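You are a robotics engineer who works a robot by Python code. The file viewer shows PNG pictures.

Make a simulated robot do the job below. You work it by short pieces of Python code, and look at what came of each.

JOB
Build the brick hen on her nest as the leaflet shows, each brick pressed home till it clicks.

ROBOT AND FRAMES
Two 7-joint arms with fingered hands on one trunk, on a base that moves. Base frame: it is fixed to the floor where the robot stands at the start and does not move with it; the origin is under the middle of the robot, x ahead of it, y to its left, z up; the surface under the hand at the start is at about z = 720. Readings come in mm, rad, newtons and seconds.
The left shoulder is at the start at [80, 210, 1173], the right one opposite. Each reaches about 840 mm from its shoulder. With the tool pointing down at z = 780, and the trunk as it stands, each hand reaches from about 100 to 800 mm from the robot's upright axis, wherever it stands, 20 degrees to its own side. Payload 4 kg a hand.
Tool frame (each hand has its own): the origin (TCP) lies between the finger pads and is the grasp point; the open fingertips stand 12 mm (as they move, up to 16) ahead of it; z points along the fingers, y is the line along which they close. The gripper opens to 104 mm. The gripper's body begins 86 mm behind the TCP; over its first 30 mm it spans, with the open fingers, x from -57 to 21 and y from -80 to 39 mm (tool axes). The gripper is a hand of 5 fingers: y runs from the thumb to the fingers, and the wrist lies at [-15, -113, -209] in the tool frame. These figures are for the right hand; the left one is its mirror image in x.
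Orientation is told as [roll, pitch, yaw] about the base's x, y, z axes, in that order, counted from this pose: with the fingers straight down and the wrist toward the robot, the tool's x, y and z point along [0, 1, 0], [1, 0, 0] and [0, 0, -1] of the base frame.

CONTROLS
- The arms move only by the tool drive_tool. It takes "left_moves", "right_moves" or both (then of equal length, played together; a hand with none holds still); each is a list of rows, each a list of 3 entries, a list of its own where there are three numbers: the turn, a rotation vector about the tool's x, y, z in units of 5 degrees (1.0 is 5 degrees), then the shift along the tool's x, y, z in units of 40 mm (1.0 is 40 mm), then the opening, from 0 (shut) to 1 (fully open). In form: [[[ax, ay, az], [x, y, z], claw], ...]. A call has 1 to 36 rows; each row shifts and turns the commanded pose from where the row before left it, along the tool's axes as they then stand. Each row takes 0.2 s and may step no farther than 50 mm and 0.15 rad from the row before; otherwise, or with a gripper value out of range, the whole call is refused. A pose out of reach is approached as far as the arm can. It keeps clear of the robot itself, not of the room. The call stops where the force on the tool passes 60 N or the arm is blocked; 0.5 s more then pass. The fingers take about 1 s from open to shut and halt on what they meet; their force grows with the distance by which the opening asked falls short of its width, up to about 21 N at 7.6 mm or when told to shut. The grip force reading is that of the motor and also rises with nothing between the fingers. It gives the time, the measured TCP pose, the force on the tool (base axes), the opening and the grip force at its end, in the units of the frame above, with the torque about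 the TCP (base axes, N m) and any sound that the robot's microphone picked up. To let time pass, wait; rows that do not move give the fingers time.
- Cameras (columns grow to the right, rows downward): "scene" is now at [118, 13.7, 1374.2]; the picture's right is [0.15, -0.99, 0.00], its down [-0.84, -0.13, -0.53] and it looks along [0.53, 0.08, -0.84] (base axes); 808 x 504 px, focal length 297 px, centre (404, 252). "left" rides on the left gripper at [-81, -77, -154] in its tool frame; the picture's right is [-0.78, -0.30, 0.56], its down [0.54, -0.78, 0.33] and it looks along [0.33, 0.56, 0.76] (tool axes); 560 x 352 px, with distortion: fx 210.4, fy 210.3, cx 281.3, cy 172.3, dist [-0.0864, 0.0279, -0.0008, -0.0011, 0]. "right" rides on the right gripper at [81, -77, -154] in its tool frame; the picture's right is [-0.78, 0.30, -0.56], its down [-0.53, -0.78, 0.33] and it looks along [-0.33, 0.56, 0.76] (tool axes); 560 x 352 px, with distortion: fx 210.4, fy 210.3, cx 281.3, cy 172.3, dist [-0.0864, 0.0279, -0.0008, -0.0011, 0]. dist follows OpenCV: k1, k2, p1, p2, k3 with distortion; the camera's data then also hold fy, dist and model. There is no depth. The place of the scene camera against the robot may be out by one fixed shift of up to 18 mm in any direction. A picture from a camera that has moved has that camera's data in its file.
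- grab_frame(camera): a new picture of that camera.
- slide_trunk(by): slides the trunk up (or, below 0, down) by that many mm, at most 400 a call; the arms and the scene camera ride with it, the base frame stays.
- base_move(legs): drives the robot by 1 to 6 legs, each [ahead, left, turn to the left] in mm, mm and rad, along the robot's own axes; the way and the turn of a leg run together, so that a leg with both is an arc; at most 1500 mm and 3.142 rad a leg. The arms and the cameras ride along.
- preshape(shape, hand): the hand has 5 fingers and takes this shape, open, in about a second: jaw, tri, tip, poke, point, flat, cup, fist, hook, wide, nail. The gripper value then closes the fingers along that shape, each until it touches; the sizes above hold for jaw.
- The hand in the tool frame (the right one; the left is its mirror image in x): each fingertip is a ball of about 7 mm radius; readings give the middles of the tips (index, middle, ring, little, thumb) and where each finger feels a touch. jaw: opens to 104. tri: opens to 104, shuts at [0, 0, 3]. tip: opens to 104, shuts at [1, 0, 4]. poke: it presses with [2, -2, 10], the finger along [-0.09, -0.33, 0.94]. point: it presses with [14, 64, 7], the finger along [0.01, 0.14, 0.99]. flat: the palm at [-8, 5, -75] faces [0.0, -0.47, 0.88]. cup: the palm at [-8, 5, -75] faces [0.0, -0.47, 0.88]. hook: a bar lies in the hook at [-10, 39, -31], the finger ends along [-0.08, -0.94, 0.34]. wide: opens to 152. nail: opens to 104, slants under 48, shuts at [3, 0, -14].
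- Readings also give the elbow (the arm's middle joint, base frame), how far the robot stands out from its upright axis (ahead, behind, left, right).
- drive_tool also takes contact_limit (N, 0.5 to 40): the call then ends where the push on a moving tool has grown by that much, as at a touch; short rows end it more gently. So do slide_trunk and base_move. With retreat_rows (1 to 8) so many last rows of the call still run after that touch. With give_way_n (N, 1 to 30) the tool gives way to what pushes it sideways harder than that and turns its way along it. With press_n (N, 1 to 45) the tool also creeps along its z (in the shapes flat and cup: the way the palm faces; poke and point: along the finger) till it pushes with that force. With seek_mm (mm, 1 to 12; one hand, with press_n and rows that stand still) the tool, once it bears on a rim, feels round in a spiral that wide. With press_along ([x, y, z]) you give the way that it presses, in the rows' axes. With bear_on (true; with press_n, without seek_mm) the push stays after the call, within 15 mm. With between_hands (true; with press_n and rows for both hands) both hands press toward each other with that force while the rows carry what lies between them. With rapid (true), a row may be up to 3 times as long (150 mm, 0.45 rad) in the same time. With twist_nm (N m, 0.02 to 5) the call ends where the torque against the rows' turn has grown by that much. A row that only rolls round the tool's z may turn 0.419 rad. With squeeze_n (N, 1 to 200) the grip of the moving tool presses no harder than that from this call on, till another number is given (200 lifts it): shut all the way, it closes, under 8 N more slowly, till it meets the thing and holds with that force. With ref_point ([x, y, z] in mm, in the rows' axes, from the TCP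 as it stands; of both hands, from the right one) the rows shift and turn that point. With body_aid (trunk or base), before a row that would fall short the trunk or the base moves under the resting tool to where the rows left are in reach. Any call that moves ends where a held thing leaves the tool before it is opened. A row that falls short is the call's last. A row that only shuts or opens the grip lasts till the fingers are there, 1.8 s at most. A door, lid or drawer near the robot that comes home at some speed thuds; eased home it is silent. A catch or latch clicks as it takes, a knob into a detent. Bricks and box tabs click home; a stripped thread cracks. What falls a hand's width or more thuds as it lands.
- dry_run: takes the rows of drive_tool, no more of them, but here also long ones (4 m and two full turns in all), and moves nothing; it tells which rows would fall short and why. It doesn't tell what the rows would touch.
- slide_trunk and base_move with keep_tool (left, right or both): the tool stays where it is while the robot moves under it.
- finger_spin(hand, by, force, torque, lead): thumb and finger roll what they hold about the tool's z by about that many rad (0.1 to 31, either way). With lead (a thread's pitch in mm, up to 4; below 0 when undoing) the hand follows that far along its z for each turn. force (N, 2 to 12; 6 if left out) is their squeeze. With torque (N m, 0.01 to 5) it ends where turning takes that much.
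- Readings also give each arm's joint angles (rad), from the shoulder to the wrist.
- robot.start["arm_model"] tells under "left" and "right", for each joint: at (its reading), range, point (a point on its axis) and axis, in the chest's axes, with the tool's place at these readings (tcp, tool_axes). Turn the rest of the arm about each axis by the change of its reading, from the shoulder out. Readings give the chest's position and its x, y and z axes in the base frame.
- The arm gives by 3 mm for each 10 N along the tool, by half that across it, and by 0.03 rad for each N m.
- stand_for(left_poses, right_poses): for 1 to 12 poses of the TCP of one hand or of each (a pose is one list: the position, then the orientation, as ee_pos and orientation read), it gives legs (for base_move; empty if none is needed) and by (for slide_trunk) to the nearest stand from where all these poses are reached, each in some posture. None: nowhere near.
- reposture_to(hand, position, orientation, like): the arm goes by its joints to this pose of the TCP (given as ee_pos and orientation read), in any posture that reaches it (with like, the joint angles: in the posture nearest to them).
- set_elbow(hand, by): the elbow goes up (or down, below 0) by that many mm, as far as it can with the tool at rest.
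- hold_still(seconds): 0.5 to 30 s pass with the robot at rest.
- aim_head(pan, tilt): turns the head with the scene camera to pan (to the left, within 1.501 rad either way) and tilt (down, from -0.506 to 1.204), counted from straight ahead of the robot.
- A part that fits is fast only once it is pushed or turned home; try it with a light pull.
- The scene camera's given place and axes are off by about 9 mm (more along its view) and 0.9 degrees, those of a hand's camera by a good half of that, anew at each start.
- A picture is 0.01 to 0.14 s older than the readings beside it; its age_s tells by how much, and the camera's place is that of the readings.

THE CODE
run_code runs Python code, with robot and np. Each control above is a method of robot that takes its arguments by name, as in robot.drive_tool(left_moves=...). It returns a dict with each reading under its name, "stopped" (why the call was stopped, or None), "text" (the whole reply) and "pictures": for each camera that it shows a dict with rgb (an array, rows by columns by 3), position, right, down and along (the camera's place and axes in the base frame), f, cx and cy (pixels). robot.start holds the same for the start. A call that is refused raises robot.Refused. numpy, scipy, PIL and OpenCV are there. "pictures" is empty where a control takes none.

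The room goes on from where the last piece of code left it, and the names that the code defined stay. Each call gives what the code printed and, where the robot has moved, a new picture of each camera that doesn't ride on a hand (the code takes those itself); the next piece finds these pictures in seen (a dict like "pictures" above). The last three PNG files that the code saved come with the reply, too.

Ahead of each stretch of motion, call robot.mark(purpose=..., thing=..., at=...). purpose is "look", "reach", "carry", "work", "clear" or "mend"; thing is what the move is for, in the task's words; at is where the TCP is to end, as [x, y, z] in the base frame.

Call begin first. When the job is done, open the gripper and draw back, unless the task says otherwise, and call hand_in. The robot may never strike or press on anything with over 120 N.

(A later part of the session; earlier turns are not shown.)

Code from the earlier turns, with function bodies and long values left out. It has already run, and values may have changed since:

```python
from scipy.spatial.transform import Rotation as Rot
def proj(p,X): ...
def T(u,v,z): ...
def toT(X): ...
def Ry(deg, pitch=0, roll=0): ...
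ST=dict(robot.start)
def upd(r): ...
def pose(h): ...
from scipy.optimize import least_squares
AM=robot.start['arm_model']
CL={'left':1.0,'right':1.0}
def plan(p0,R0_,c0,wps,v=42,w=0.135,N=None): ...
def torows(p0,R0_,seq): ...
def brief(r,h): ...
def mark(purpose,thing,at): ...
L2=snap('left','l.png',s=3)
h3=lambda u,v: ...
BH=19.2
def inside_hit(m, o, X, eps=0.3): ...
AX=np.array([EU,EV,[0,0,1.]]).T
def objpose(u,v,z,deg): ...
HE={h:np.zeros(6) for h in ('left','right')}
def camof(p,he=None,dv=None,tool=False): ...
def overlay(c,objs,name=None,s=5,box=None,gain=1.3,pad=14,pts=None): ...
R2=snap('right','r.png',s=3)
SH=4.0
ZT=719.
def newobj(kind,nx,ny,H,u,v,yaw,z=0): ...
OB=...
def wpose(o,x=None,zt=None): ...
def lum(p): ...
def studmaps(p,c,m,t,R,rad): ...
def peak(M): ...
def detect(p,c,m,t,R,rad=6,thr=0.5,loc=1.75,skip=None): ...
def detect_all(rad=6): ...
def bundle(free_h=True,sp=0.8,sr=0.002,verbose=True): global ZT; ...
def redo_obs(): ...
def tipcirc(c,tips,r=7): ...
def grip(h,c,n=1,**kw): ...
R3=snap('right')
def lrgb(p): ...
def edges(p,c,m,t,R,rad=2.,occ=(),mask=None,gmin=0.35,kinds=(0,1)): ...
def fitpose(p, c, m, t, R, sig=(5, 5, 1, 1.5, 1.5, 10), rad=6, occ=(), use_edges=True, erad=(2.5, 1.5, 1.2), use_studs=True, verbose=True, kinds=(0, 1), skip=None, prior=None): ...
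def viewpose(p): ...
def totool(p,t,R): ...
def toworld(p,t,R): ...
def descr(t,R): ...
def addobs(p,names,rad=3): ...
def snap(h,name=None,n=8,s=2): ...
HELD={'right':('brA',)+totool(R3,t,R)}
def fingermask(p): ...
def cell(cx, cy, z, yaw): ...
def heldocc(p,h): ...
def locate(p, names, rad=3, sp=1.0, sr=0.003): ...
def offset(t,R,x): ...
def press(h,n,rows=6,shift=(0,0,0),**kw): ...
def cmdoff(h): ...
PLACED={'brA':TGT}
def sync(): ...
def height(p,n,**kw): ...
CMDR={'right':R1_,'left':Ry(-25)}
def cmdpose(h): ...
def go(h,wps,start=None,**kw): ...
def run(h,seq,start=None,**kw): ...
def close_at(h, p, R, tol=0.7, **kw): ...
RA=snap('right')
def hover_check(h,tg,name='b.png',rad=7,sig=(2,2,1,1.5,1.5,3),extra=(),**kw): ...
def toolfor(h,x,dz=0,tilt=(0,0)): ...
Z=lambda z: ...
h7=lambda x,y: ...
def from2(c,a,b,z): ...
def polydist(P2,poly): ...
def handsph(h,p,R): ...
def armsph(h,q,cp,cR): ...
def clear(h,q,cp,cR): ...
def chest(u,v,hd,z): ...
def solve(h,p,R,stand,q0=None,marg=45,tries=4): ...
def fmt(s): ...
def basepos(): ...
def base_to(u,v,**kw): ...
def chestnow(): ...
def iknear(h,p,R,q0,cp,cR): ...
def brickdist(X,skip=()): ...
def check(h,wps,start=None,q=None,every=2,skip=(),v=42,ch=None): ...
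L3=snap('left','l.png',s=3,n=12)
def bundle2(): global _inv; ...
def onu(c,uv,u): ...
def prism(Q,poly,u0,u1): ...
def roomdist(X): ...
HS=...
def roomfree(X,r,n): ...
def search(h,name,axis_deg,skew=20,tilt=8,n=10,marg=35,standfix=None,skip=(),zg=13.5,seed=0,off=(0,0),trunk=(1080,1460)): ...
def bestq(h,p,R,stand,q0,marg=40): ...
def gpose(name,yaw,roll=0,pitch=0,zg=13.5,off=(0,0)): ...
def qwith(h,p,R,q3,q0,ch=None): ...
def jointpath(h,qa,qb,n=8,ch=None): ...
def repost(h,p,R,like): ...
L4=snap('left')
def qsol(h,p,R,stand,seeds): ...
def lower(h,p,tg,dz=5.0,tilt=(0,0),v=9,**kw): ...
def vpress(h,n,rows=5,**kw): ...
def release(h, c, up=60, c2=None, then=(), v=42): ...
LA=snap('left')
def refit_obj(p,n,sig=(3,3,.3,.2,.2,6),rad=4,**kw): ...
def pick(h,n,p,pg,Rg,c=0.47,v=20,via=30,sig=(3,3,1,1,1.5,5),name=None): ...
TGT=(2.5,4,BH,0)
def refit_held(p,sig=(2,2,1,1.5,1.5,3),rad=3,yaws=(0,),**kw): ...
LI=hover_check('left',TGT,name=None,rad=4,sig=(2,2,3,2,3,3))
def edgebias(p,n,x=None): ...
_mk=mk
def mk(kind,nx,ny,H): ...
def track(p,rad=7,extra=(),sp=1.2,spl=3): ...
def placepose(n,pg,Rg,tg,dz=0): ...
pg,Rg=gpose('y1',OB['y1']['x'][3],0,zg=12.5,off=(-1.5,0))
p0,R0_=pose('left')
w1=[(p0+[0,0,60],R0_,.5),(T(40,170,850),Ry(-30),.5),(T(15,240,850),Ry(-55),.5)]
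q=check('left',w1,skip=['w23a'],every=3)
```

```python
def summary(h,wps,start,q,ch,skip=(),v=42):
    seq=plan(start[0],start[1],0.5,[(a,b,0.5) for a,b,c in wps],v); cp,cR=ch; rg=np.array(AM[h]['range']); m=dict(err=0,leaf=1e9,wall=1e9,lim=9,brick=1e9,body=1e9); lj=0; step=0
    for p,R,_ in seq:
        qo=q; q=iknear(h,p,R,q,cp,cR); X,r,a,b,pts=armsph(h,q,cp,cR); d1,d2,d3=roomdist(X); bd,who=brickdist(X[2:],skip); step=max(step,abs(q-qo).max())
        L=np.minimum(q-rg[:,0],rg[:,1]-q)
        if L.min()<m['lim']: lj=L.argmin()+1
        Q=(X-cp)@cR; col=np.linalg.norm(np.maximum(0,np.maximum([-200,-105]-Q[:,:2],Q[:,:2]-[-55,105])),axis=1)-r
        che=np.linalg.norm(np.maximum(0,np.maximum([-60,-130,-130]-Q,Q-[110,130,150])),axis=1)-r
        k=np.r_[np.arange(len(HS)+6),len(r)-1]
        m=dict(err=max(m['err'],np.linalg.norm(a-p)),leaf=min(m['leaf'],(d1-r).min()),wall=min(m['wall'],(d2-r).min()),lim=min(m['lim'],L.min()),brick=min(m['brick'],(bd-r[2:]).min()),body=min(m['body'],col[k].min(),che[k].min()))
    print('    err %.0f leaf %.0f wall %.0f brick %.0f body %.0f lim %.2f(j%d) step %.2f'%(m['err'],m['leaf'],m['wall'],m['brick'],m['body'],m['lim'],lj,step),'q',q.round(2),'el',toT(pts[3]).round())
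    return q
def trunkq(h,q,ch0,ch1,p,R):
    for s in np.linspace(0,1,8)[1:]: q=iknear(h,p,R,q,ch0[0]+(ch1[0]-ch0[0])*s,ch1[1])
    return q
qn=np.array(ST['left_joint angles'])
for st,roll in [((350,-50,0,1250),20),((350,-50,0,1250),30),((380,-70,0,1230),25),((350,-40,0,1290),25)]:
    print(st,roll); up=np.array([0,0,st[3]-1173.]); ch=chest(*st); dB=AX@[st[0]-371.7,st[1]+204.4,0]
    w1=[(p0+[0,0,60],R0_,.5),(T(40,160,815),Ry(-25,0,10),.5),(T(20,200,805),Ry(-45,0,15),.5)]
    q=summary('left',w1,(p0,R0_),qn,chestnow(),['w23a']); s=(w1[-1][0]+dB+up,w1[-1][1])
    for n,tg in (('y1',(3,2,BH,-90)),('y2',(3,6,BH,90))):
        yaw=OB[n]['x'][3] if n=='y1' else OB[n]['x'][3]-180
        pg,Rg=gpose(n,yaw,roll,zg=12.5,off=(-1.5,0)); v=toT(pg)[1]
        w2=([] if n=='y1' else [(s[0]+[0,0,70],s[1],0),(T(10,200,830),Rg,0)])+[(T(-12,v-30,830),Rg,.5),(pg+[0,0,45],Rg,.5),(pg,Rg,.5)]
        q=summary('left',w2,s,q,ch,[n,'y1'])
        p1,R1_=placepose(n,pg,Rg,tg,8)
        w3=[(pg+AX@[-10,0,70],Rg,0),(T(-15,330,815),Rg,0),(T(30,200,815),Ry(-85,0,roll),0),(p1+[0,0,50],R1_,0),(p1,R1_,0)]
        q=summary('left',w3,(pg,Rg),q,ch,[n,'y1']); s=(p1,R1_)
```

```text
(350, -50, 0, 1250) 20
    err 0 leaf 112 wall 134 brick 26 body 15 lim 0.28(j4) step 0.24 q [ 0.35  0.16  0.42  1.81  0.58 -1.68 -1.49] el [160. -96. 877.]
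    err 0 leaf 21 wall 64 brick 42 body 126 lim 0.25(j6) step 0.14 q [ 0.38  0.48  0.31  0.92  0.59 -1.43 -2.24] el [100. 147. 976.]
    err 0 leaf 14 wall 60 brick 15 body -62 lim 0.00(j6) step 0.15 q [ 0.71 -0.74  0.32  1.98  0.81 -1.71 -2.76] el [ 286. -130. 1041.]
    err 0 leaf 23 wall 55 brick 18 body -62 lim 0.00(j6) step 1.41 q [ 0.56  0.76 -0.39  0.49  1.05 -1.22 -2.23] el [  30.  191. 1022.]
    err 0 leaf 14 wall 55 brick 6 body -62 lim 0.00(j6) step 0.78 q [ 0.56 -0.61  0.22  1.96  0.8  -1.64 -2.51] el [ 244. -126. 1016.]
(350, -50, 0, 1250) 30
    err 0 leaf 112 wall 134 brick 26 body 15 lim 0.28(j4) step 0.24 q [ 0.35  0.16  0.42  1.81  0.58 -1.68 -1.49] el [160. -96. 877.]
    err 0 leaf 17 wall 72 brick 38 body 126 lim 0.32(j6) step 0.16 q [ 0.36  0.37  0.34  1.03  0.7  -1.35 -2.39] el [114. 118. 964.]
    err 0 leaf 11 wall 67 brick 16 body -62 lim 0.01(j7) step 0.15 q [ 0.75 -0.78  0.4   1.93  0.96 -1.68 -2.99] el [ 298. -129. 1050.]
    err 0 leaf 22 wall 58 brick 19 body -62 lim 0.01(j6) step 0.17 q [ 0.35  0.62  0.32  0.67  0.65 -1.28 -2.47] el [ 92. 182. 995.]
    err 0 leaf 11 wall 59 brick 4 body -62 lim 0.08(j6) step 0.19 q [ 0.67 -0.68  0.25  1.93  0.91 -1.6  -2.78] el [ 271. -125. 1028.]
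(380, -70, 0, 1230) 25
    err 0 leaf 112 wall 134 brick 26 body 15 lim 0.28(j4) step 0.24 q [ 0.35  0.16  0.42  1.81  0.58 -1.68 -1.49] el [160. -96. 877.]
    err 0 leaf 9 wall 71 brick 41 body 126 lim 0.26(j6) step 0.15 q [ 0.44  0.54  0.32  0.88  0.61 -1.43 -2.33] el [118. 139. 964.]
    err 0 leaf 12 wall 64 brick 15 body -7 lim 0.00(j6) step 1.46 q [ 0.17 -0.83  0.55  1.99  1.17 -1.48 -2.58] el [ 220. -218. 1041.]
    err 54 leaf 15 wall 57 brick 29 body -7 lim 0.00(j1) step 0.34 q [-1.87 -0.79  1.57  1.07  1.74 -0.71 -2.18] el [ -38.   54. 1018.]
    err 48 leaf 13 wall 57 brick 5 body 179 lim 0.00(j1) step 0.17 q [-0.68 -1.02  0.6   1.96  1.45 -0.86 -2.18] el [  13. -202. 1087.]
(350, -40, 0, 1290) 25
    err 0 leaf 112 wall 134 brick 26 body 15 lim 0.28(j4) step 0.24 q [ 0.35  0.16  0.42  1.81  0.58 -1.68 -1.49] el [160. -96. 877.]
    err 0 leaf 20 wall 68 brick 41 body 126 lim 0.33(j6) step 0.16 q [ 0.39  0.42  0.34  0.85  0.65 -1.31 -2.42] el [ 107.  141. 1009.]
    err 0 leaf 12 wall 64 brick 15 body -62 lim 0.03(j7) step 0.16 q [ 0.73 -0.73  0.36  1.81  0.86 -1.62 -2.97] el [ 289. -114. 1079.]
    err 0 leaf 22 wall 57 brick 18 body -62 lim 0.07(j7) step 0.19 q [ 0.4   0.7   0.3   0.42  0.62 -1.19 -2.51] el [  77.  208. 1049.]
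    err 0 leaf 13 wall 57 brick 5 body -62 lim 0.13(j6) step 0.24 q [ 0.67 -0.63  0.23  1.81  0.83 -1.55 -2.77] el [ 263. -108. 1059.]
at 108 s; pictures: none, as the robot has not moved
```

```python
def simfetch(q,s,stcur,n,tg,yaw,roll,F,W,first=False,skip=()):
    pg,Rg=gpose(n,yaw,roll,zg=12.5,off=(-1.5,0)); v=toT(pg)[1]; sk=[n,'w23a']+list(skip)
    dB=AX@[F[0]-stcur[0],F[1]-stcur[1],F[3]-stcur[3]]
    w1=[(s[0]+[0,0,60],s[1],.5),(T(50,160,835-dB[2]/2),Ry(-40,0,roll/2) if first else Rg,.5),(T(-12,v-40,850)-dB,Rg,.5)]
    q=summary('left',w1,s,q,chest(*stcur),sk)
    w2=[(pg+AX@[-10,0,55],Rg,.5),(pg,Rg,.5)]
    q=summary('left',w2,(w1[-1][0]+dB,Rg),q,chest(*F),sk)
    w3=[(pg+AX@[-10,0,70],Rg,0),(T(-25,v-20,810),Rg,0)]
    q=summary('left',w3,(pg,Rg),q,chest(*F),sk); dB=AX@[W[0]-F[0],W[1]-F[1],W[3]-F[3]]
    p1,R1_=placepose(n,pg,Rg,tg,8)
    w4=[(T(20,190,815),Ry(-85,0,roll),0),(p1+[0,0,50],R1_,0),(p1,R1_,0)]
    q=summary('left',w4,(w3[-1][0]+dB,Rg),q,chest(*W),sk)
    return q,(p1,R1_)
for z,roll,Wv in [(1173,0,-280),(1173,20,-280),(1240,0,-260),(1240,15,-260),(1240,15,-320)]:
    print(z,roll,Wv); W=(360,Wv,0,z)
    q,s=simfetch(qn,(p0,R0_),(371.7,-204.4,0,1173),'y1',(3,2,BH,-90),OB['y1']['x'][3],roll,(360,-90,0,z),W,True)
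    q,s=simfetch(q,s,W,'y2',(3,6,BH,90),OB['y2']['x'][3]-180,roll,(350,-25,0,z),W,skip=['y1'])
```

```text
1173 0 -280
    err 0 leaf 59 wall 52 brick 27 body 14 lim 0.00(j6) step 0.21 q [ 0.58  0.9  -0.02  0.9   0.67 -1.98 -1.73] el [ 40.  62. 971.]
    err 0 leaf 34 wall 46 brick 28 body 198 lim 0.08(j6) step 0.12 q [ 0.49  0.93 -0.04  0.48  0.65 -1.6  -1.89] el [ 43. 192. 977.]
    err 0 leaf 57 wall 27 brick 42 body 198 lim 0.18(j6) step 0.09 q [ 0.59  0.96 -0.04  0.65  0.65 -1.82 -1.84] el [ 20. 186. 986.]
    err 0 leaf 100 wall 39 brick 11 body 148 lim 0.00(j6) step 0.22 q [ 0.88  0.24 -0.63  1.66  0.82 -1.94 -1.58] el [ 101. -174.  878.]
    err 0 leaf 112 wall 50 brick 27 body 151 lim 0.00(j6) step 0.19 q [ 0.77  0.97 -0.54  0.87  1.1  -1.87 -1.67] el [-22. -36. 990.]
    err 0 leaf 70 wall 48 brick 16 body 212 lim 0.18(j6) step 0.12 q [ 0.56  0.96 -0.56  0.48  1.09 -1.54 -1.86] el [  6. 250. 987.]
    err 0 leaf 84 wall 27 brick 28 body 214 lim 0.26(j6) step 0.09 q [ 0.71  1.03 -0.55  0.61  1.09 -1.75 -1.82] el [ -29.  237. 1004.]
    err 0 leaf 96 wall 48 brick 11 body 167 lim 0.10(j6) step 0.24 q [ 0.78  0.45 -0.69  1.44  0.95 -1.8  -1.51] el [  58. -125.  897.]
1173 20 -280
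    err 0 leaf 66 wall 66 brick 27 body 14 lim 0.09(j6) step 0.21 q [ 0.47  0.68  0.27  1.27  0.59 -1.92 -1.96] el [ 88.  34. 928.]
    err 0 leaf 23 wall 60 brick 42 body 156 lim 0.14(j6) step 0.10 q [ 0.39  0.62  0.25  0.96  0.57 -1.56 -2.09] el [ 94. 140. 919.]
    err 0 leaf 33 wall 41 brick 47 body 157 lim 0.22(j6) step 0.09 q [ 0.49  0.71  0.26  1.08  0.57 -1.79 -2.06] el [ 70. 152. 933.]
    err 0 leaf 111 wall 51 brick 15 body 78 lim 0.03(j6) step 0.16 q [ 0.29 -0.04  0.16  1.87  0.75 -1.79 -1.95] el [ 162. -227.  874.]
    err 0 leaf 124 wall 57 brick 28 body 87 lim 0.00(j6) step 0.16 q [ 0.51  0.69  0.17  1.23  0.66 -1.93 -1.99] el [ 67. -44. 930.]
    err 0 leaf 48 wall 56 brick 18 body 157 lim 0.12(j6) step 0.10 q [ 0.4   0.62  0.14  0.96  0.64 -1.57 -2.11] el [ 81. 203. 918.]
    err 0 leaf 69 wall 34 brick 29 body 159 lim 0.20(j6) step 0.10 q [ 0.53  0.72  0.16  1.04  0.63 -1.81 -2.1 ] el [ 50. 216. 936.]
    err 0 leaf 108 wall 55 brick 6 body 127 lim 0.08(j6) step 0.19 q [ 0.29  0.15  0.08  1.69  0.72 -1.74 -1.9 ] el [ 144. -174.  874.]
1240 0 -260
    err 0 leaf 36 wall 52 brick 27 body 14 lim 0.08(j6) step 0.22 q [ 0.5   0.85  0.2   0.77  0.46 -1.86 -1.9 ] el [ 65.  65. 961.]
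    err 1 leaf 34 wall 46 brick 30 body 189 lim 0.00(j4) step 0.29 q [ 0.47  1.04  0.19  0.03  0.45 -1.33 -2.09] el [  40.  214. 1073.]
    err 0 leaf 57 wall 27 brick 42 body 200 lim 0.10(j4) step 0.22 q [ 0.53  0.97  0.18  0.43  0.44 -1.66 -2.01] el [  34.  195. 1054.]
    err 0 leaf 88 wall 36 brick 11 body 112 lim 0.01(j6) step 0.23 q [ 0.42  0.08 -0.05  1.56  0.63 -1.85 -1.83] el [ 148. -175.  940.]
    err 0 leaf 97 wall 50 brick 28 body 117 lim 0.00(j6) step 0.20 q [ 0.6   0.87 -0.16  0.73  0.73 -1.83 -1.88] el [  25.   -3. 1032.]
    err 2 leaf 70 wall 48 brick 16 body 199 lim 0.00(j4) step 0.29 q [ 0.43  1.04 -0.14  0.03  0.76 -1.35 -2.12] el [  35.  281. 1073.]
    err 0 leaf 77 wall 27 brick 28 body 205 lim 0.11(j4) step 0.21 q [ 0.58  1.   -0.16  0.37  0.72 -1.65 -2.03] el [   6.  256. 1062.]
    err 0 leaf 82 wall 45 brick 11 body 140 lim 0.11(j6) step 0.26 q [ 0.55  0.28 -0.31  1.35  0.72 -1.76 -1.75] el [ 112. -127.  947.]
1240 15 -260
    err 0 leaf 40 wall 63 brick 27 body 14 lim 0.18(j6) step 0.21 q [ 0.46  0.66  0.29  1.08  0.52 -1.8  -2.04] el [ 92.  31. 925.]
    err 0 leaf 25 wall 56 brick 40 body 164 lim 0.25(j6) step 0.13 q [ 0.41  0.71  0.28  0.62  0.51 -1.41 -2.19] el [  83.  159. 1000.]
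    err 0 leaf 38 wall 38 brick 46 body 165 lim 0.35(j6) step 0.10 q [ 0.49  0.73  0.28  0.83  0.5  -1.66 -2.14] el [  67.  157. 1004.]
    err 0 leaf 96 wall 46 brick 14 body 63 lim 0.12(j6) step 0.17 q [ 0.26 -0.09  0.18  1.71  0.71 -1.68 -2.05] el [ 166. -224.  943.]
    err 0 leaf 109 wall 55 brick 29 body 68 lim 0.09(j6) step 0.17 q [ 0.48  0.68  0.22  1.04  0.55 -1.83 -2.09] el [ 74. -23. 995.]
    err 0 leaf 53 wall 54 brick 17 body 164 lim 0.23(j6) step 0.13 q [ 0.39  0.71  0.21  0.61  0.55 -1.43 -2.22] el [  76.  225. 1000.]
    err 0 leaf 72 wall 32 brick 29 body 164 lim 0.32(j6) step 0.11 q [ 0.51  0.75  0.21  0.79  0.53 -1.68 -2.19] el [  51.  224. 1008.]
    err 0 leaf 94 wall 50 brick 7 body 115 lim 0.15(j6) step 0.19 q [ 0.25  0.1   0.13  1.53  0.68 -1.65 -1.99] el [ 150. -169.  940.]
1240 15 -320
    err 0 leaf 40 wall 63 brick 27 body 14 lim 0.18(j6) step 0.21 q [ 0.46  0.66  0.29  1.08  0.52 -1.8  -2.04] el [ 92.  31. 925.]
    err 0 leaf 25 wall 56 brick 40 body 164 lim 0.25(j6) step 0.13 q [ 0.41  0.71  0.28  0.62  0.51 -1.41 -2.19] el [  83.  159. 1000.]
    err 0 leaf 38 wall 38 brick 46 body 165 lim 0.35(j6) step 0.10 q [ 0.49  0.73  0.28  0.83  0.5  -1.66 -2.14] el [  67.  157. 1004.]
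    err 0 leaf 134 wall 52 brick 14 body 114 lim 0.19(j6) step 0.15 q [ 0.19  0.1   0.2   1.53  0.67 -1.66 -2.  ] el [ 152. -229.  940.]
    err 0 leaf 156 wall 55 brick 29 body 119 lim 0.16(j6) step 0.15 q [ 0.47  0.68  0.23  1.04  0.54 -1.83 -2.09] el [ 76. -82. 996.]
    err 0 leaf 53 wall 54 brick 17 body 163 lim 0.22(j6) step 0.13 q [ 0.38  0.71  0.22  0.61  0.54 -1.43 -2.22] el [  77.  225. 1001.]
    err 0 leaf 71 wall 32 brick 29 body 164 lim 0.32(j6) step 0.11 q [ 0.5   0.75  0.22  0.79  0.52 -1.68 -2.19] el [  52.  225. 1008.]
    err 0 leaf 131 wall 58 brick 7 body 126 lim 0.24(j6) step 0.17 q [ 0.18  0.29  0.16  1.32  0.64 -1.61 -1.98] el [ 142. -173.  947.]
at 108 s; pictures: none, as the robot has not moved
```

```python
F1=(360,-90); F2=(350,-25); W=(360,-290); ROLL=15
pg,Rg=gpose('y1',OB['y1']['x'][3],ROLL,zg=12.5,off=(-1.5,0)); v=toT(pg)[1]
b=basepos()[0]; dB=AX@[F1[0]-b[0],F1[1]-b[1],67]
mark('reach','first yellow slope (step 4)',pg)
release('left',0.45,55,0.45,then=[(T(50,160,802),Ry(-40,0,7),.47),(T(-12,v-40,850)-dB,Rg,.49)])
r=upd(robot.slide_trunk(by=67)); brief(r,'left')
base_to(*F1)
go('left',[(pg+AX@[-18,-5,75],Rg,.49),(pg+AX@[-4,0,45],Rg,.49)],v=30)
LJ=snap('left'); locate(LJ,['w22c','blk','y3','y2'],rad=4); refit_obj(LJ,'y1')
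overlay(camof(LJ),[(OB[n]['m'],wpose(OB[n])) for n in ['y1']],'b.png',s=6,pad=70,gain=1.4,pts=tipcirc(camof(LJ,tool=True),LJ['tips'][[0,4]]))
```

```text
t 111.9 stopped None left T [5.000e-01 3.105e+02 7.810e+02] ori [ 14.73  -0.23 -78.68] F [-0.3, 0.2, -0.4] M [0.04, 0.0, 0.0] w 49.5 gf 0.1 elbow [ 97.  35. 926.] q [ 0.42  0.67  0.36  1.08  0.48 -1.81 -2.06]
   > left joints allow a turn about the tool's z of: [1.396, -5.061]
t 113.2 stopped None left T [  0.9 311.8 848.5] ori [ 14.73  -0.4  -78.62] F [0.1, 0.1, -0.7] M [0.0, 0.0, -0.02] w 49.5 gf 0.1 elbow [ 98.  34. 993.] q [ 0.42  0.66  0.36  1.08  0.48 -1.81 -2.06]
base (array([358.2, -87.3]), np.float64(-0.18377640422271757)) stopped None
t 115.1 stopped None left T [-10.8 427.5 848.7] ori [ 14.73  -0.29 -78.62] F [-0.4, -0.2, 0.5] M [0.0, -0.01, 0.01] w 49.5 gf 0.0 elbow [ 86. 148. 992.] q [ 0.42  0.66  0.36  1.08  0.48 -1.81 -2.06]
t 115.1 stopped None right T [595.9 187.5 916.6] ori [ 0.23  0.17 45.02] F [-0.3, 0.4, -0.2] M [0.0, -0.01, -0.02] w 50.8 gf 0.0 elbow [530. -61. 951.] q [ 0.61 -0.16  0.14  2.3   0.74 -1.99 -1.16]
t 116.3 stopped None left T [ 20.5 465.5 782.7] ori [ 14.73  -0.29 -78.62] F [0.5, -0.2, -0.1] M [-0.01, 0.0, -0.02] w 49.5 gf 0.0 elbow [ 91. 161. 999.] q [ 0.36  0.7   0.34  0.8   0.48 -1.55 -2.11]
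   > left joints allow a turn about the tool's z of: [1.222, -4.712]
   err [ 1.5  0.  -0.5] [-0.26 -0.27 -0.14]
{'w22c': 4, 'blk': 4, 'y3': 0, 'y2': 2}
{'w22c': 4, 'blk': 4, 'y3': 0, 'y2': 2}
  located: n 10 med 0.06 dv [-2.8  0.6  0.5] [ 0.04  0.06 -0.08]
  fit: studs 2 med 0.09 edges 128 med 0.20 d [-0.1  0.  -0. ] [-0.  -0.   0.5] sd [0.25 0.17 0.29] [0.19 0.2  0.63]
   y1 [ 23.1 464.8   0.  -78.2] was [ 23.1 464.7   0.  -78.7]
at 116 s; pictures: scene, b.png
```

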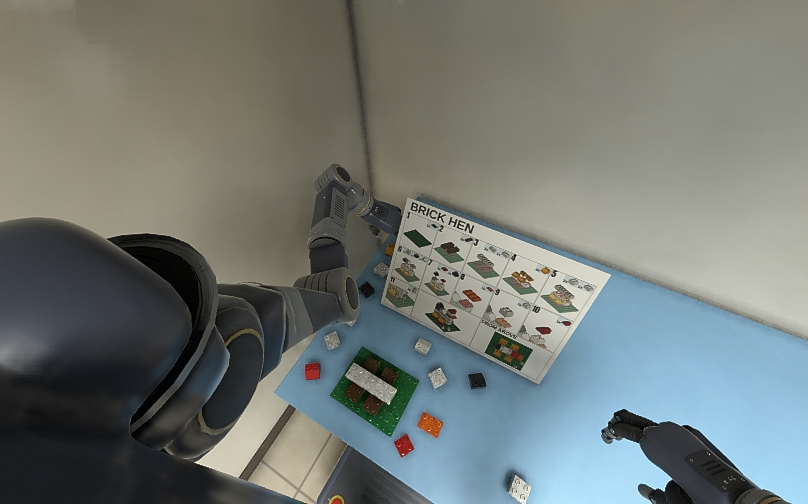

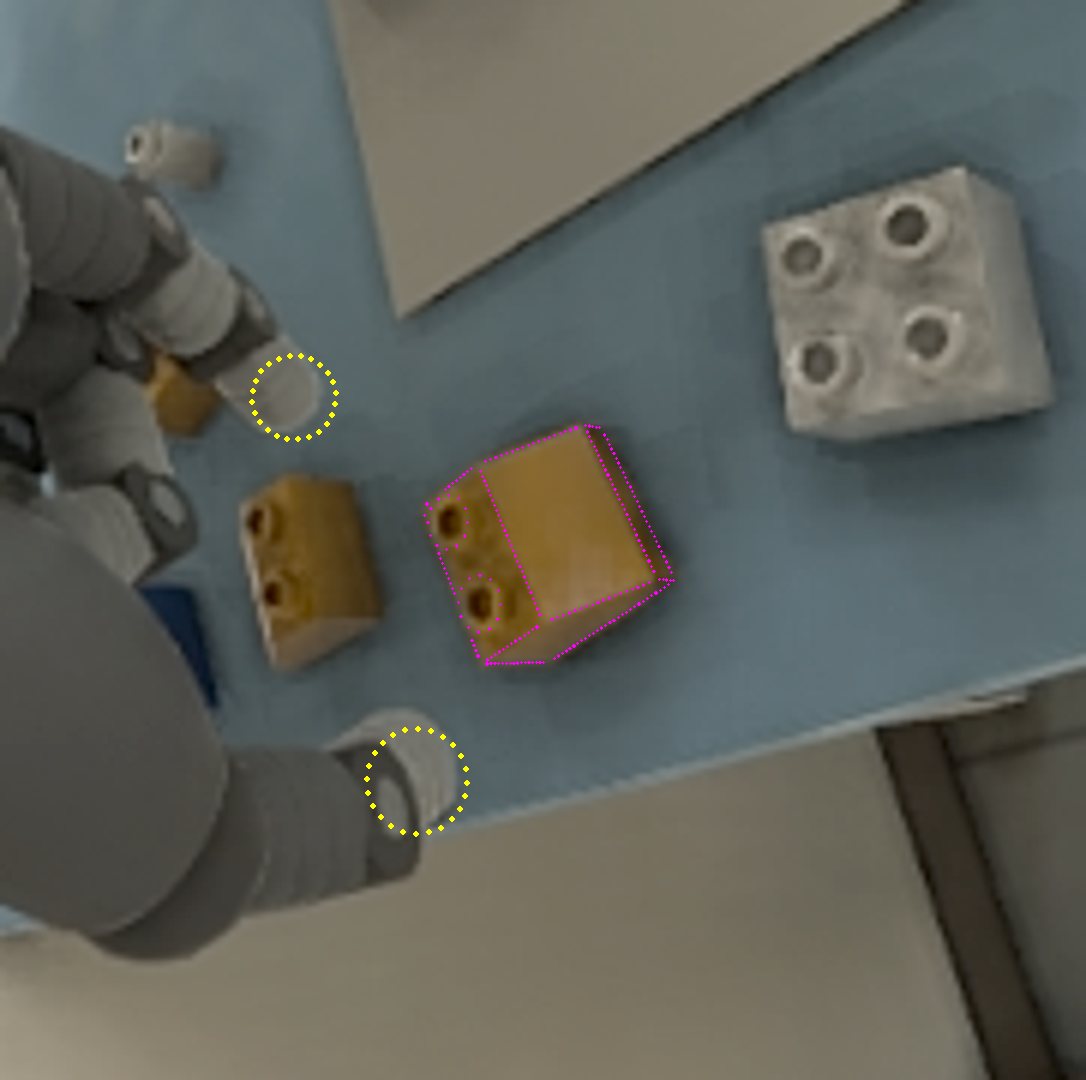

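```python
for h_ in HE: HE[h_][2]+=1.3
ZT-=1.3
locate(LJ,['w22c','blk','y2'],rad=3); refit_obj(LJ,'y1')
def pick(h,n,p,pg,Rg,c=0.47,v=20,via=25,sig=(3,3,5),name=None,refs=(),sq=None,yaws=(0,),close=0.0):
    kw={} if sq is None else dict(squeeze_n=sq)
    go(h,[(pg+[0,0,via],Rg,c+.02),(pg,Rg,c)],v=v,start=viewpose(p),quiet=True); brief(ST,h)
    grip(h,close,**kw)
    OB[n]['held']=True
    q=snap(h); HELD[h]=(n,)+totool(q,*wpose(OB[n])); heldocc(q,h)
    if refs: locate(q,list(refs),rad=3.5,sp=1.2)
    ok=sum(len(a) for a in q.get('obs',{}).values())>=4
    HELD[h]=(n,)+totool(q,*wpose(OB[n]))
    t,R=refit_held(q,sig=(sig[0],sig[1],0.4 if ok else 1.5,.7,.7,sig[2]),rad=4,yaws=yaws)
    if name: overlay(camof(q),[(OB[n]['m'],(t,R))],name,s=8,pad=30,gain=1.4)
    return q
pg,Rg=gpose('y1',OB['y1']['x'][3],ROLL,zg=12.5,off=(-1.5,0)); pg=pg+Rg[:,1]*0.7
LK=pick('left','y1',LJ,pg,Rg,name='a.png',refs=['w22c','blk','y2'],sq=11)
```

```text
{'w22c': 4, 'blk': 4, 'y2': 2}
{'w22c': 4, 'blk': 4, 'y2': 2}
  located: n 10 med 0.06 dv [-2.7  0.2  0.5] [ 0.04  0.06 -0.08]
  fit: studs 2 med 0.10 edges 130 med 0.20 d [ 0. -0.  0.] [-0. -0.  0.] sd [0.25 0.17 0.29] [0.19 0.2  0.63]
   y1 [ 23.1 464.8   0.  -78.2] was [ 23.1 464.8   0.  -78.2]
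t 117.4 stopped None left T [ 25.4 465.8 736.5] ori [ 15.24  -0.23 -77.99] F [-0.3, 0.1, -0.4] M [0.04, -0.01, 0.02] w 49.5 gf 0.0 elbow [ 90. 157. 998.] q [ 0.38  0.69  0.34  0.66  0.48 -1.41 -2.19]
   > left joints allow a turn about the tool's z of: [0.698, -1.571]
t 119.1 stopped None left T [ 25.5 465.6 736.9] ori [ 15.24  -0.17 -77.99] F [-0.4, 0.0, -0.1] M [0.01, -0.02, -0.03] w 28.8 gf 10.7 elbow [ 90. 158. 997.] q [ 0.37  0.69  0.34  0.66  0.48 -1.41 -2.19]
   > left_touch: [[-0.6, 13.9, 4.9], -, -, -, [-0.5, -17.3, 3.3]]
   > left joints allow a turn about the tool's z of: [0.698, -1.571]
   tips [[-1.3, 18.2, 3.9], [8.8, -2.7, -52.5], [24.6, -7.2, -60.5], [34.8, -7.5, -66.5], [-0.5, -23.4, 3.3]]
{'w22c': 4, 'blk': 4, 'y2': 0}
{'w22c': 4, 'blk': 4, 'y2': 0}
  located: n 8 med 0.10 dv [-2.3 -0.7  0.3] [ 0.02  0.   -0.09]
  fit: studs 2 med 0.13 edges 98 med 0.31 d [0.1 0.1 0.1] [ 0.1 -0.1 -0.7] sd [0.4  0.29 0.36] [0.6  0.65 0.78]
  held y1 in tool [-4.34 -0.17 15.05] world T [ 23.2 464.7 721.6] rpy [  0.14  -0.09 -78.92]
at 119 s; pictures: scene, a.png
```

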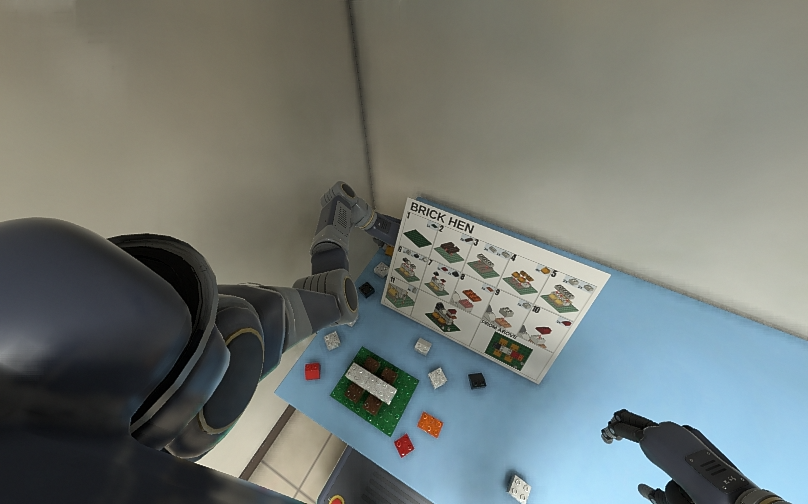

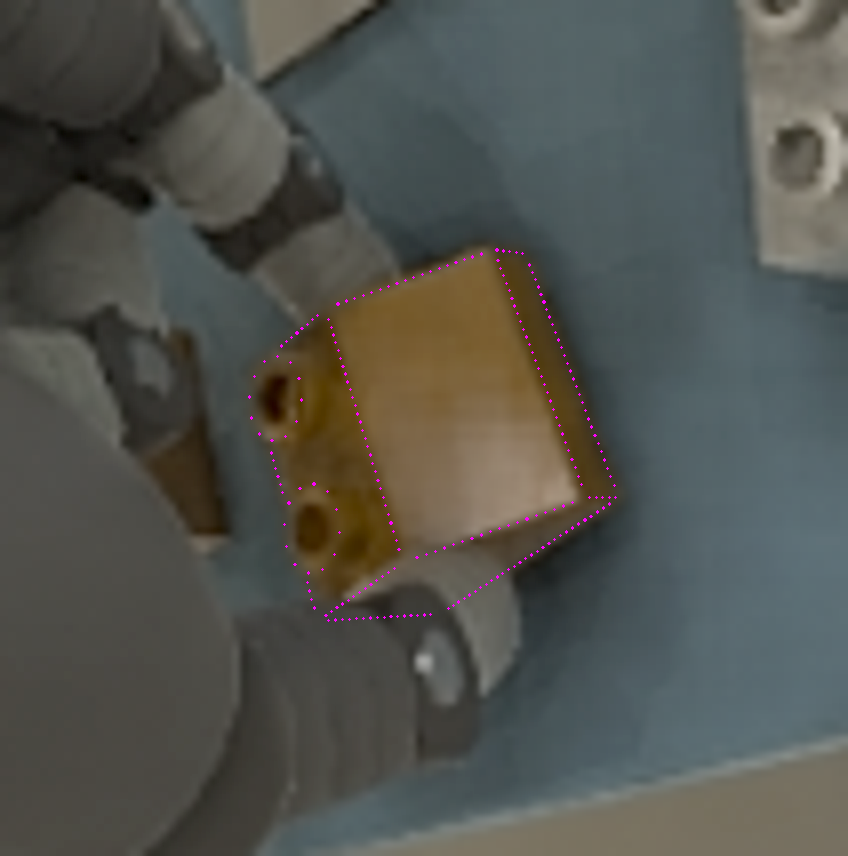

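```python
LIP=6.3
for n,o in OB.items():
    if o['m']['kind']=='slope': o['m']=mk('slope',2,2,BH)
TGT=(3,2,BH,-90)
mark('carry','first yellow slope (step 4)',toolfor('left',cell(*TGT))[0])
go('left',[(pg+AX@[-8,0,70],Rg,None),(T(-22,v-20,810),Rg,None)],v=35)
assert 25<ST['left_width']<33
base_to(*W)
p1,R1_=toolfor('left',cell(*TGT)+[0,-6,0,0],13)
w4=[(T(20,180,820),Ry(-85,0,ROLL),None),(p1+[0,0,55],R1_,None),(p1+[0,0,30],R1_,None),(p1,R1_,None)]
summary('left',w4,pose('left'),np.array(ST['left_joint angles']),chestnow())
go('left',w4)
LL=hover_check('left',TGT,rad=6,sig=(1,1,.5,1,3,3))
```

```text
t 120.3 stopped None left T [-22.6 444.4 809.7] ori [ 15.3   -0.17 -77.99] F [0.2, -0.7, -0.7] M [0.03, 0.0, -0.01] w 28.7 gf 11.5 elbow [  75.  157. 1002.] q [ 0.46  0.7   0.33  0.88  0.47 -1.67 -2.13]
   > left_touch: [[-1.2, 13.9, 4.5], -, -, -, [-0.6, -17.6, 2.6]]
   > left joints allow a turn about the tool's z of: [1.222, -4.887]
   err [-0.6 -1.  -0.3] [-0.11  0.3  -0.24]
base (array([ 360.1, -289.5]), np.float64(0.15999827285577667)) stopped None
t 122.5 stopped None left T [-19.7 242.8 810.3] ori [ 14.95   0.   -77.99] F [0.1, -0.1, -0.1] M [-0.02, 0.02, 0.0] w 28.0 gf 10.8 elbow [  73.  -45. 1003.] q [ 0.46  0.71  0.33  0.88  0.47 -1.67 -2.13]
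   > left_touch: [[0.4, 14.4, 3.1], -, -, -, [-0.6, -16.8, 3.1]]
t 122.5 stopped None right T [600.3 -12.  918.1] ori [ 0.23  0.17 45.02] F [0.6, -0.4, 0.2] M [0.03, -0.01, -0.01] w 50.8 gf 0.1 elbow [ 531. -264.  949.] q [ 0.61 -0.16  0.14  2.3   0.74 -1.99 -1.16]
   > left_touch: [[0.4, 14.4, 3.1], -, -, -, [-0.6, -16.8, 3.1]]
    err 0 leaf 117 wall 53 brick 22 body 83 lim 0.13(j6) step 0.16 q [ 0.18 -0.02  0.24  1.65  0.7  -1.66 -2.01] el [ 160. -235.  942.]
t 124.6 stopped None left T [155.9  80.1 777. ] ori [ 15.18  -0.34 -89.22] F [0.6, 0.4, 0.7] M [0.01, -0.03, 0.0] w 28.0 gf 10.9 elbow [ 158. -234.  943.] q [ 0.16 -0.02  0.25  1.66  0.7  -1.66 -2.  ]
   > left_touch: [[0.3, 15.4, 4.2], -, -, -, [0.2, -16.1, 2.6]]
   > left joints allow a turn about the tool's z of: [0.873, -1.396]
   err [2.3 0.6 1.3] [-0.24 -0.16 -0.3 ]
  plate [187.27 117.08   0.    -0.25] moved [1.65 0.01 0.03] {'plate': 26, 'brB': 4, 'w24': 3} med 0.09 dv [-0.3 -0.  -0.5] [-0.01 -0.01  0.  ]
  fit: studs 2 med 0.24 edges 92 med 0.21 d [0.2 0.  0.3] [-0.1 -1.8  0.5] sd [0.47 0.31 0.4 ] [0.73 1.38 0.8 ]
  held y1 in tool [-4.45 -0.14 14.68] world T [155.6  79.6 761.1] rpy [  0.19  -1.98 -89.54]
  OFF target (u,v,z) [ 0.49 -5.59 14.07] rot [-1.98 -0.19  0.71]
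at 125 s; pictures: scene, b.png
```

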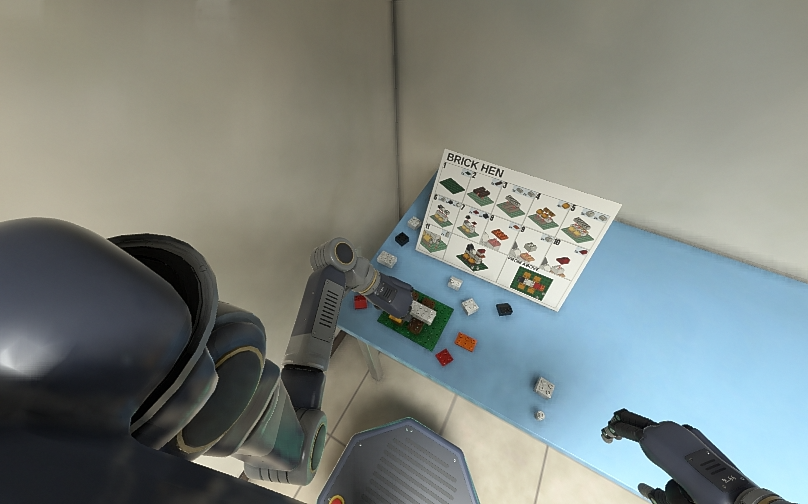

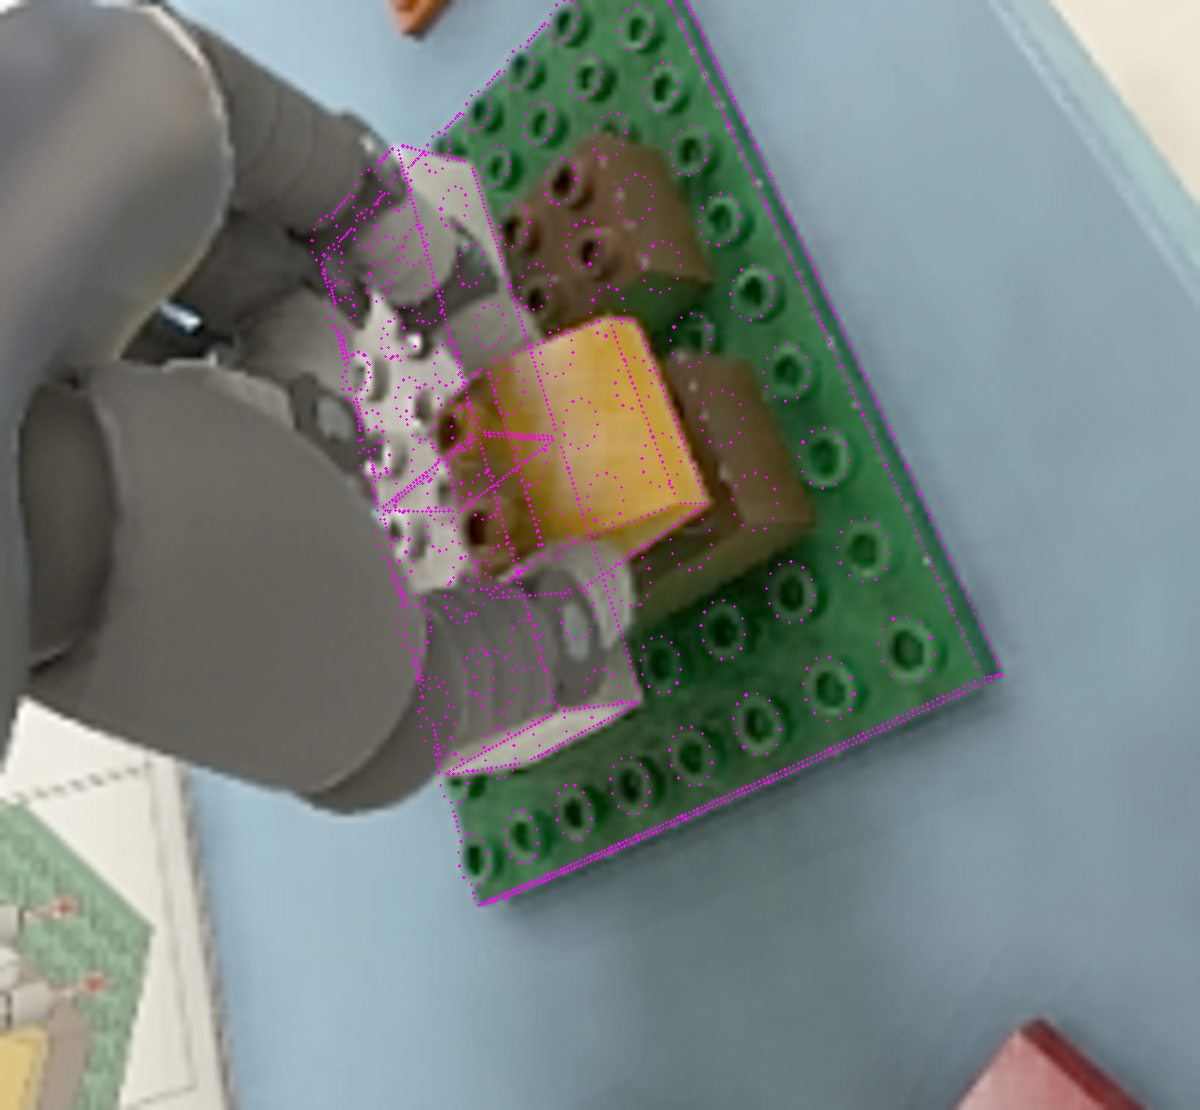

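```python
def approach(h,p,tg,clear=(0,0),dz=6.0,tilt=(0,0),v=5):
    p1,R1_=toolfor(h,cell(*tg)+[clear[0],clear[1],0,0],dz,tilt); vp=viewpose(p); d=vp[0]-p1
    return go(h,[(p1+d*[.35,.35,.3],R1_,None),(p1,R1_,None)],start=vp,v=v,w=0.06)
def enter(h,p,tg,clear=(0,0),dz=1.8,tilt=(0,0)):
    p1,R1_=toolfor(h,cell(*tg)+[clear[0],clear[1],0,0],dz,tilt); vp=viewpose(p); c=CL[h]
    return run(h,[(np.r_[p1[:2],vp[0][2]-.5],R1_,c),(p1+[0,0,1.5],R1_,c),(p1,R1_,c)],start=vp)
HELD['left']=('y1',)+totool(LK,*objpose(23.2,464.7,ZT,-78.7))
t,R=refit_held(LL,sig=(.7,.7,.4,.7,.8,2)); offset(t,R,cell(*TGT))
approach('left',LL,TGT,(0,-0.5))
LM=hover_check('left',TGT,name=None,rad=4,sig=(.5,.5,.3,.5,.8,1))
```

```text
fit: studs 2 med 0.28 edges 94 med 0.25 d [-0.2  0.   0.3] [ 0.1 -0.5  0.6] sd [0.35 0.25 0.33] [0.58 0.7  0.68]
  held y1 in tool [-4.09 -0.11 14.86] world T [155.6  80.  761.1] rpy [  0.23  -0.62 -89.2 ]
  OFF target (u,v,z) [ 0.51 -5.19 13.99] rot [-0.62 -0.23  1.05]
t 125.6 stopped None left T [154.4  83.5 766.5] ori [ 15.99   0.11 -90.2 ] F [-0.5, 0.3, -0.1] M [0.02, 0.01, 0.01] w 28.0 gf 10.7 elbow [ 161. -235.  939.] q [ 0.16 -0.01  0.25  1.62  0.7  -1.64 -2.04]
   > left_touch: [[-0.1, 15.1, 4.5], -, -, -, [0.3, -16.9, 3.3]]
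   > left joints allow a turn about the tool's z of: [1.047, -1.396]
   err [-0.8 -1.1 -2. ] [ 0.25  0.19 -0.01]
  plate [188.05 116.12   0.    -0.28] moved [ 0.77 -0.96 -0.03] {'plate': 25, 'brB': 4, 'w24': 1, 'w23a': 1} med 0.07 dv [-0.1  0.2  1.2] [-0.04 -0.15  0.  ]
  fit: studs 2 med 0.07 edges 96 med 0.22 d [0.1 0.1 0.1] [-0.  -0.1 -0.2] sd [0.28 0.2  0.25] [0.43 0.68 0.55]
  held y1 in tool [-4.14 -0.   14.75] world T [154.3  83.7 752.3] rpy [-1.300e-01  7.000e-02 -9.035e+01]
  OFF target (u,v,z) [-1.56 -0.58  5.28] rot [ 0.07  0.13 -0.07]
at 126 s; pictures: scene
```

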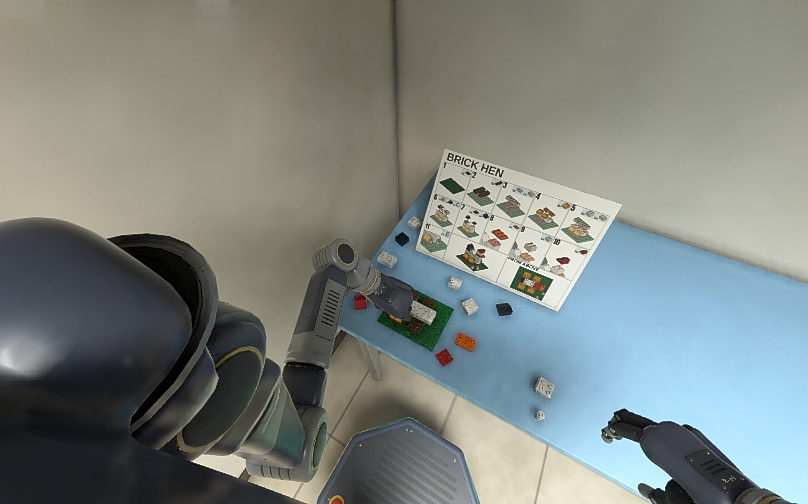

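```python
def nudge(h,p,tg,clear=(0,0),dz=5.3,tilt=(0,0),rot=True):
    vp=viewpose(p); n,t,R=HELD[h]
    p1,R1_=toolfor(h,cell(*tg)+[clear[0],clear[1],0,0],dz,tilt)
    if not rot: p1=p1+R1_@t-vp[1]@t; R1_=vp[1]
    r=upd(robot.drive_tool(**{h+'_moves':torows(vp[0],vp[1],[(p1,R1_,CL[h])])})); CMDR[h]=R1_; print('  nudge',((p1-vp[0])@AX).round(2),'F',r[h+'_ft_force']); return r
nudge('left',LM,TGT,(0,-0.2),rot=False)
LN=hover_check('left',TGT,name=None,rad=4,sig=(.4,.4,.3,.5,.6,1))
```

```text
nudge [1.56 0.38 0.02] F [-0.6, -0.7, -0.5]
  plate [187.32 116.66   0.    -0.32] moved [-0.72  0.54 -0.04] {'plate': 26, 'brB': 4, 'w24': 1} med 0.08 dv [ 0.1 -0.1 -1.1] [-0.04 -0.11 -0.  ]
  fit: studs 2 med 0.05 edges 95 med 0.28 d [ 0.  -0.1  0.1] [-0. -0. -0.] sd [0.25 0.19 0.23] [0.42 0.53 0.55]
  held y1 in tool [-4.16 -0.08 14.69] world T [154.9  85.  752.9] rpy [-1.80e-01  4.00e-02 -9.04e+01]
  OFF target (u,v,z) [-0.27  0.11  5.86] rot [ 0.04  0.18 -0.08]
at 126 s; pictures: scene
```

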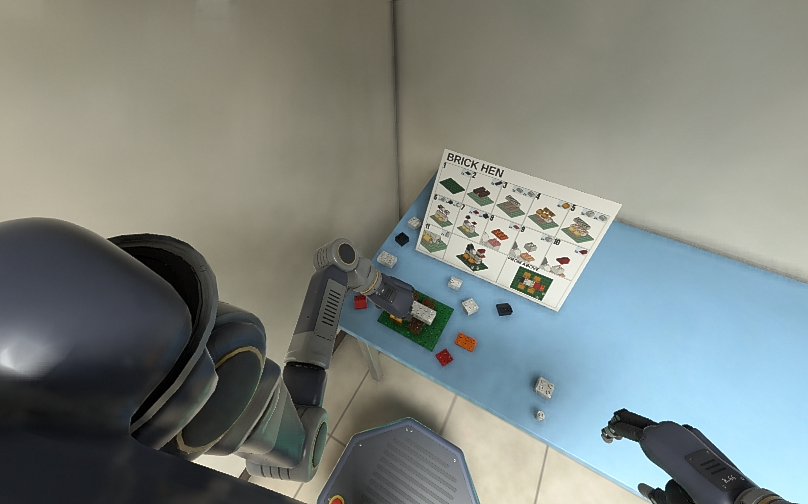

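```python
def enter(h,p,tg,clear=(0,0),dz=1.6,tilt=(0,0),rot=False):
    vp=viewpose(p); n,t,R=HELD[h]; p1,R1_=toolfor(h,cell(*tg)+[clear[0],clear[1],0,0],dz,tilt); c=CL[h]
    if not rot: p1=p1+R1_@t-vp[1]@t; R1_=vp[1]
    return run(h,[(np.r_[p1[:2],(vp[0][2]*2+p1[2])/3],R1_,c),(p1,R1_,c)],start=vp)
def off_now(p,tg):
    n,t,R=HELD[p['h']]; t,R=toworld(p,t,R); x=cell(*tg); bt,bR=objpose(x[0],x[1],ZT+x[2],x[3]); return (t-bt)@AX,np.degrees(Rot.from_matrix(R@bR.T).as_rotvec()@AX)
def heard(r): return 'click' in r['text']
mark('work','press the first yellow slope home (step 4)',toolfor('left',cell(*TGT))[0])
enter('left',LN,TGT,(0,-0.05))
LO=hover_check('left',TGT,name=None,rad=4,sig=(.5,.5,.4,.6,1,1))
d,a=off_now(LO,TGT)
if d[2]<3.1:
    r=vpress('left',18,5,squeeze_n=16)
    LP_=hover_check('left',TGT,rad=4,sig=(1.5,1.5,2,2,3,3))
```

```text
t 127.0 stopped None left T [155.1  85.8 765.7] ori [ 16.1   0.  -90.2] F [0.0, -1.3, 3.9] M [-0.01, 0.0, -0.01] w 28.0 gf 11.1 elbow [ 160. -231.  940.] q [ 0.16 -0.01  0.25  1.61  0.7  -1.63 -2.04]
   > left_touch: [[-0.2, 14.8, 4.1], -, -, -, [0.2, -17.1, 1.6]]
   > left joints allow a turn about the tool's z of: [1.222, -1.396]
  plate [187.27 117.7    0.    -0.2 ] moved [-0.05  1.04  0.13] {'plate': 26, 'brB': 3, 'w24': 2, 'w23a': 1} med 0.09 dv [ 0.  -0.2 -0.8] [-0.04 -0.03 -0.  ]
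  fit: studs 2 med 0.07 edges 97 med 0.25 d [-0.2  0.2  0.4] [-0.  -0.5 -0.1] sd [0.31 0.22 0.29] [0.48 0.78 0.57]
  held y1 in tool [-3.86  0.11 14.38] world T [155.2  85.9 750. ] rpy [ -0.18  -0.31 -90.51]
  OFF target (u,v,z) [0.03 0.13 2.97] rot [-0.31  0.19 -0.31]
t 128.1 stopped None left T [155.5  84.8 760.2] ori [ 1.639e+01 -6.000e-02 -9.014e+01] F [-2.0, 0.7, 15.6] M [0.03, 0.01, 0.06] w 27.0 gf 15.7 elbow [ 164. -237.  943.] q [ 0.16 -0.02  0.25  1.6   0.7  -1.61 -2.06]
   > left_touch: [[-0.5, 14.9, 5.1], -, -, -, [0.8, -17.3, 1.6]]
   > left joints allow a turn about the tool's z of: [1.571, -1.396]
   > heard: click
   tips [[-0.1, 19.6, 4.0], [7.8, -1.8, -58.1], [1.1, -21.6, 0.8]]
  plate [187.69 116.94   0.    -0.31] moved [ 0.42 -0.76 -0.11] {'plate': 25, 'brB': 3, 'w24': 1, 'w23a': 1} med 0.10 dv [-0.1  0.1  0.1] [0.08 0.02 0.  ]
  fit: studs 2 med 0.07 edges 95 med 0.23 d [ 0.4 -0.2  1.7] [-0.  -1.  -0.2] sd [0.68 0.46 0.61] [0.92 1.37 0.88]
  held y1 in tool [-3.79 -0.1  12.68] world T [155.4  84.9 747.1] rpy [ -0.22  -0.95 -90.62]
  OFF target (u,v,z) [-0.15 -0.19  0.05] rot [-0.94  0.23 -0.32]
at 128 s; pictures: scene, b.png
```

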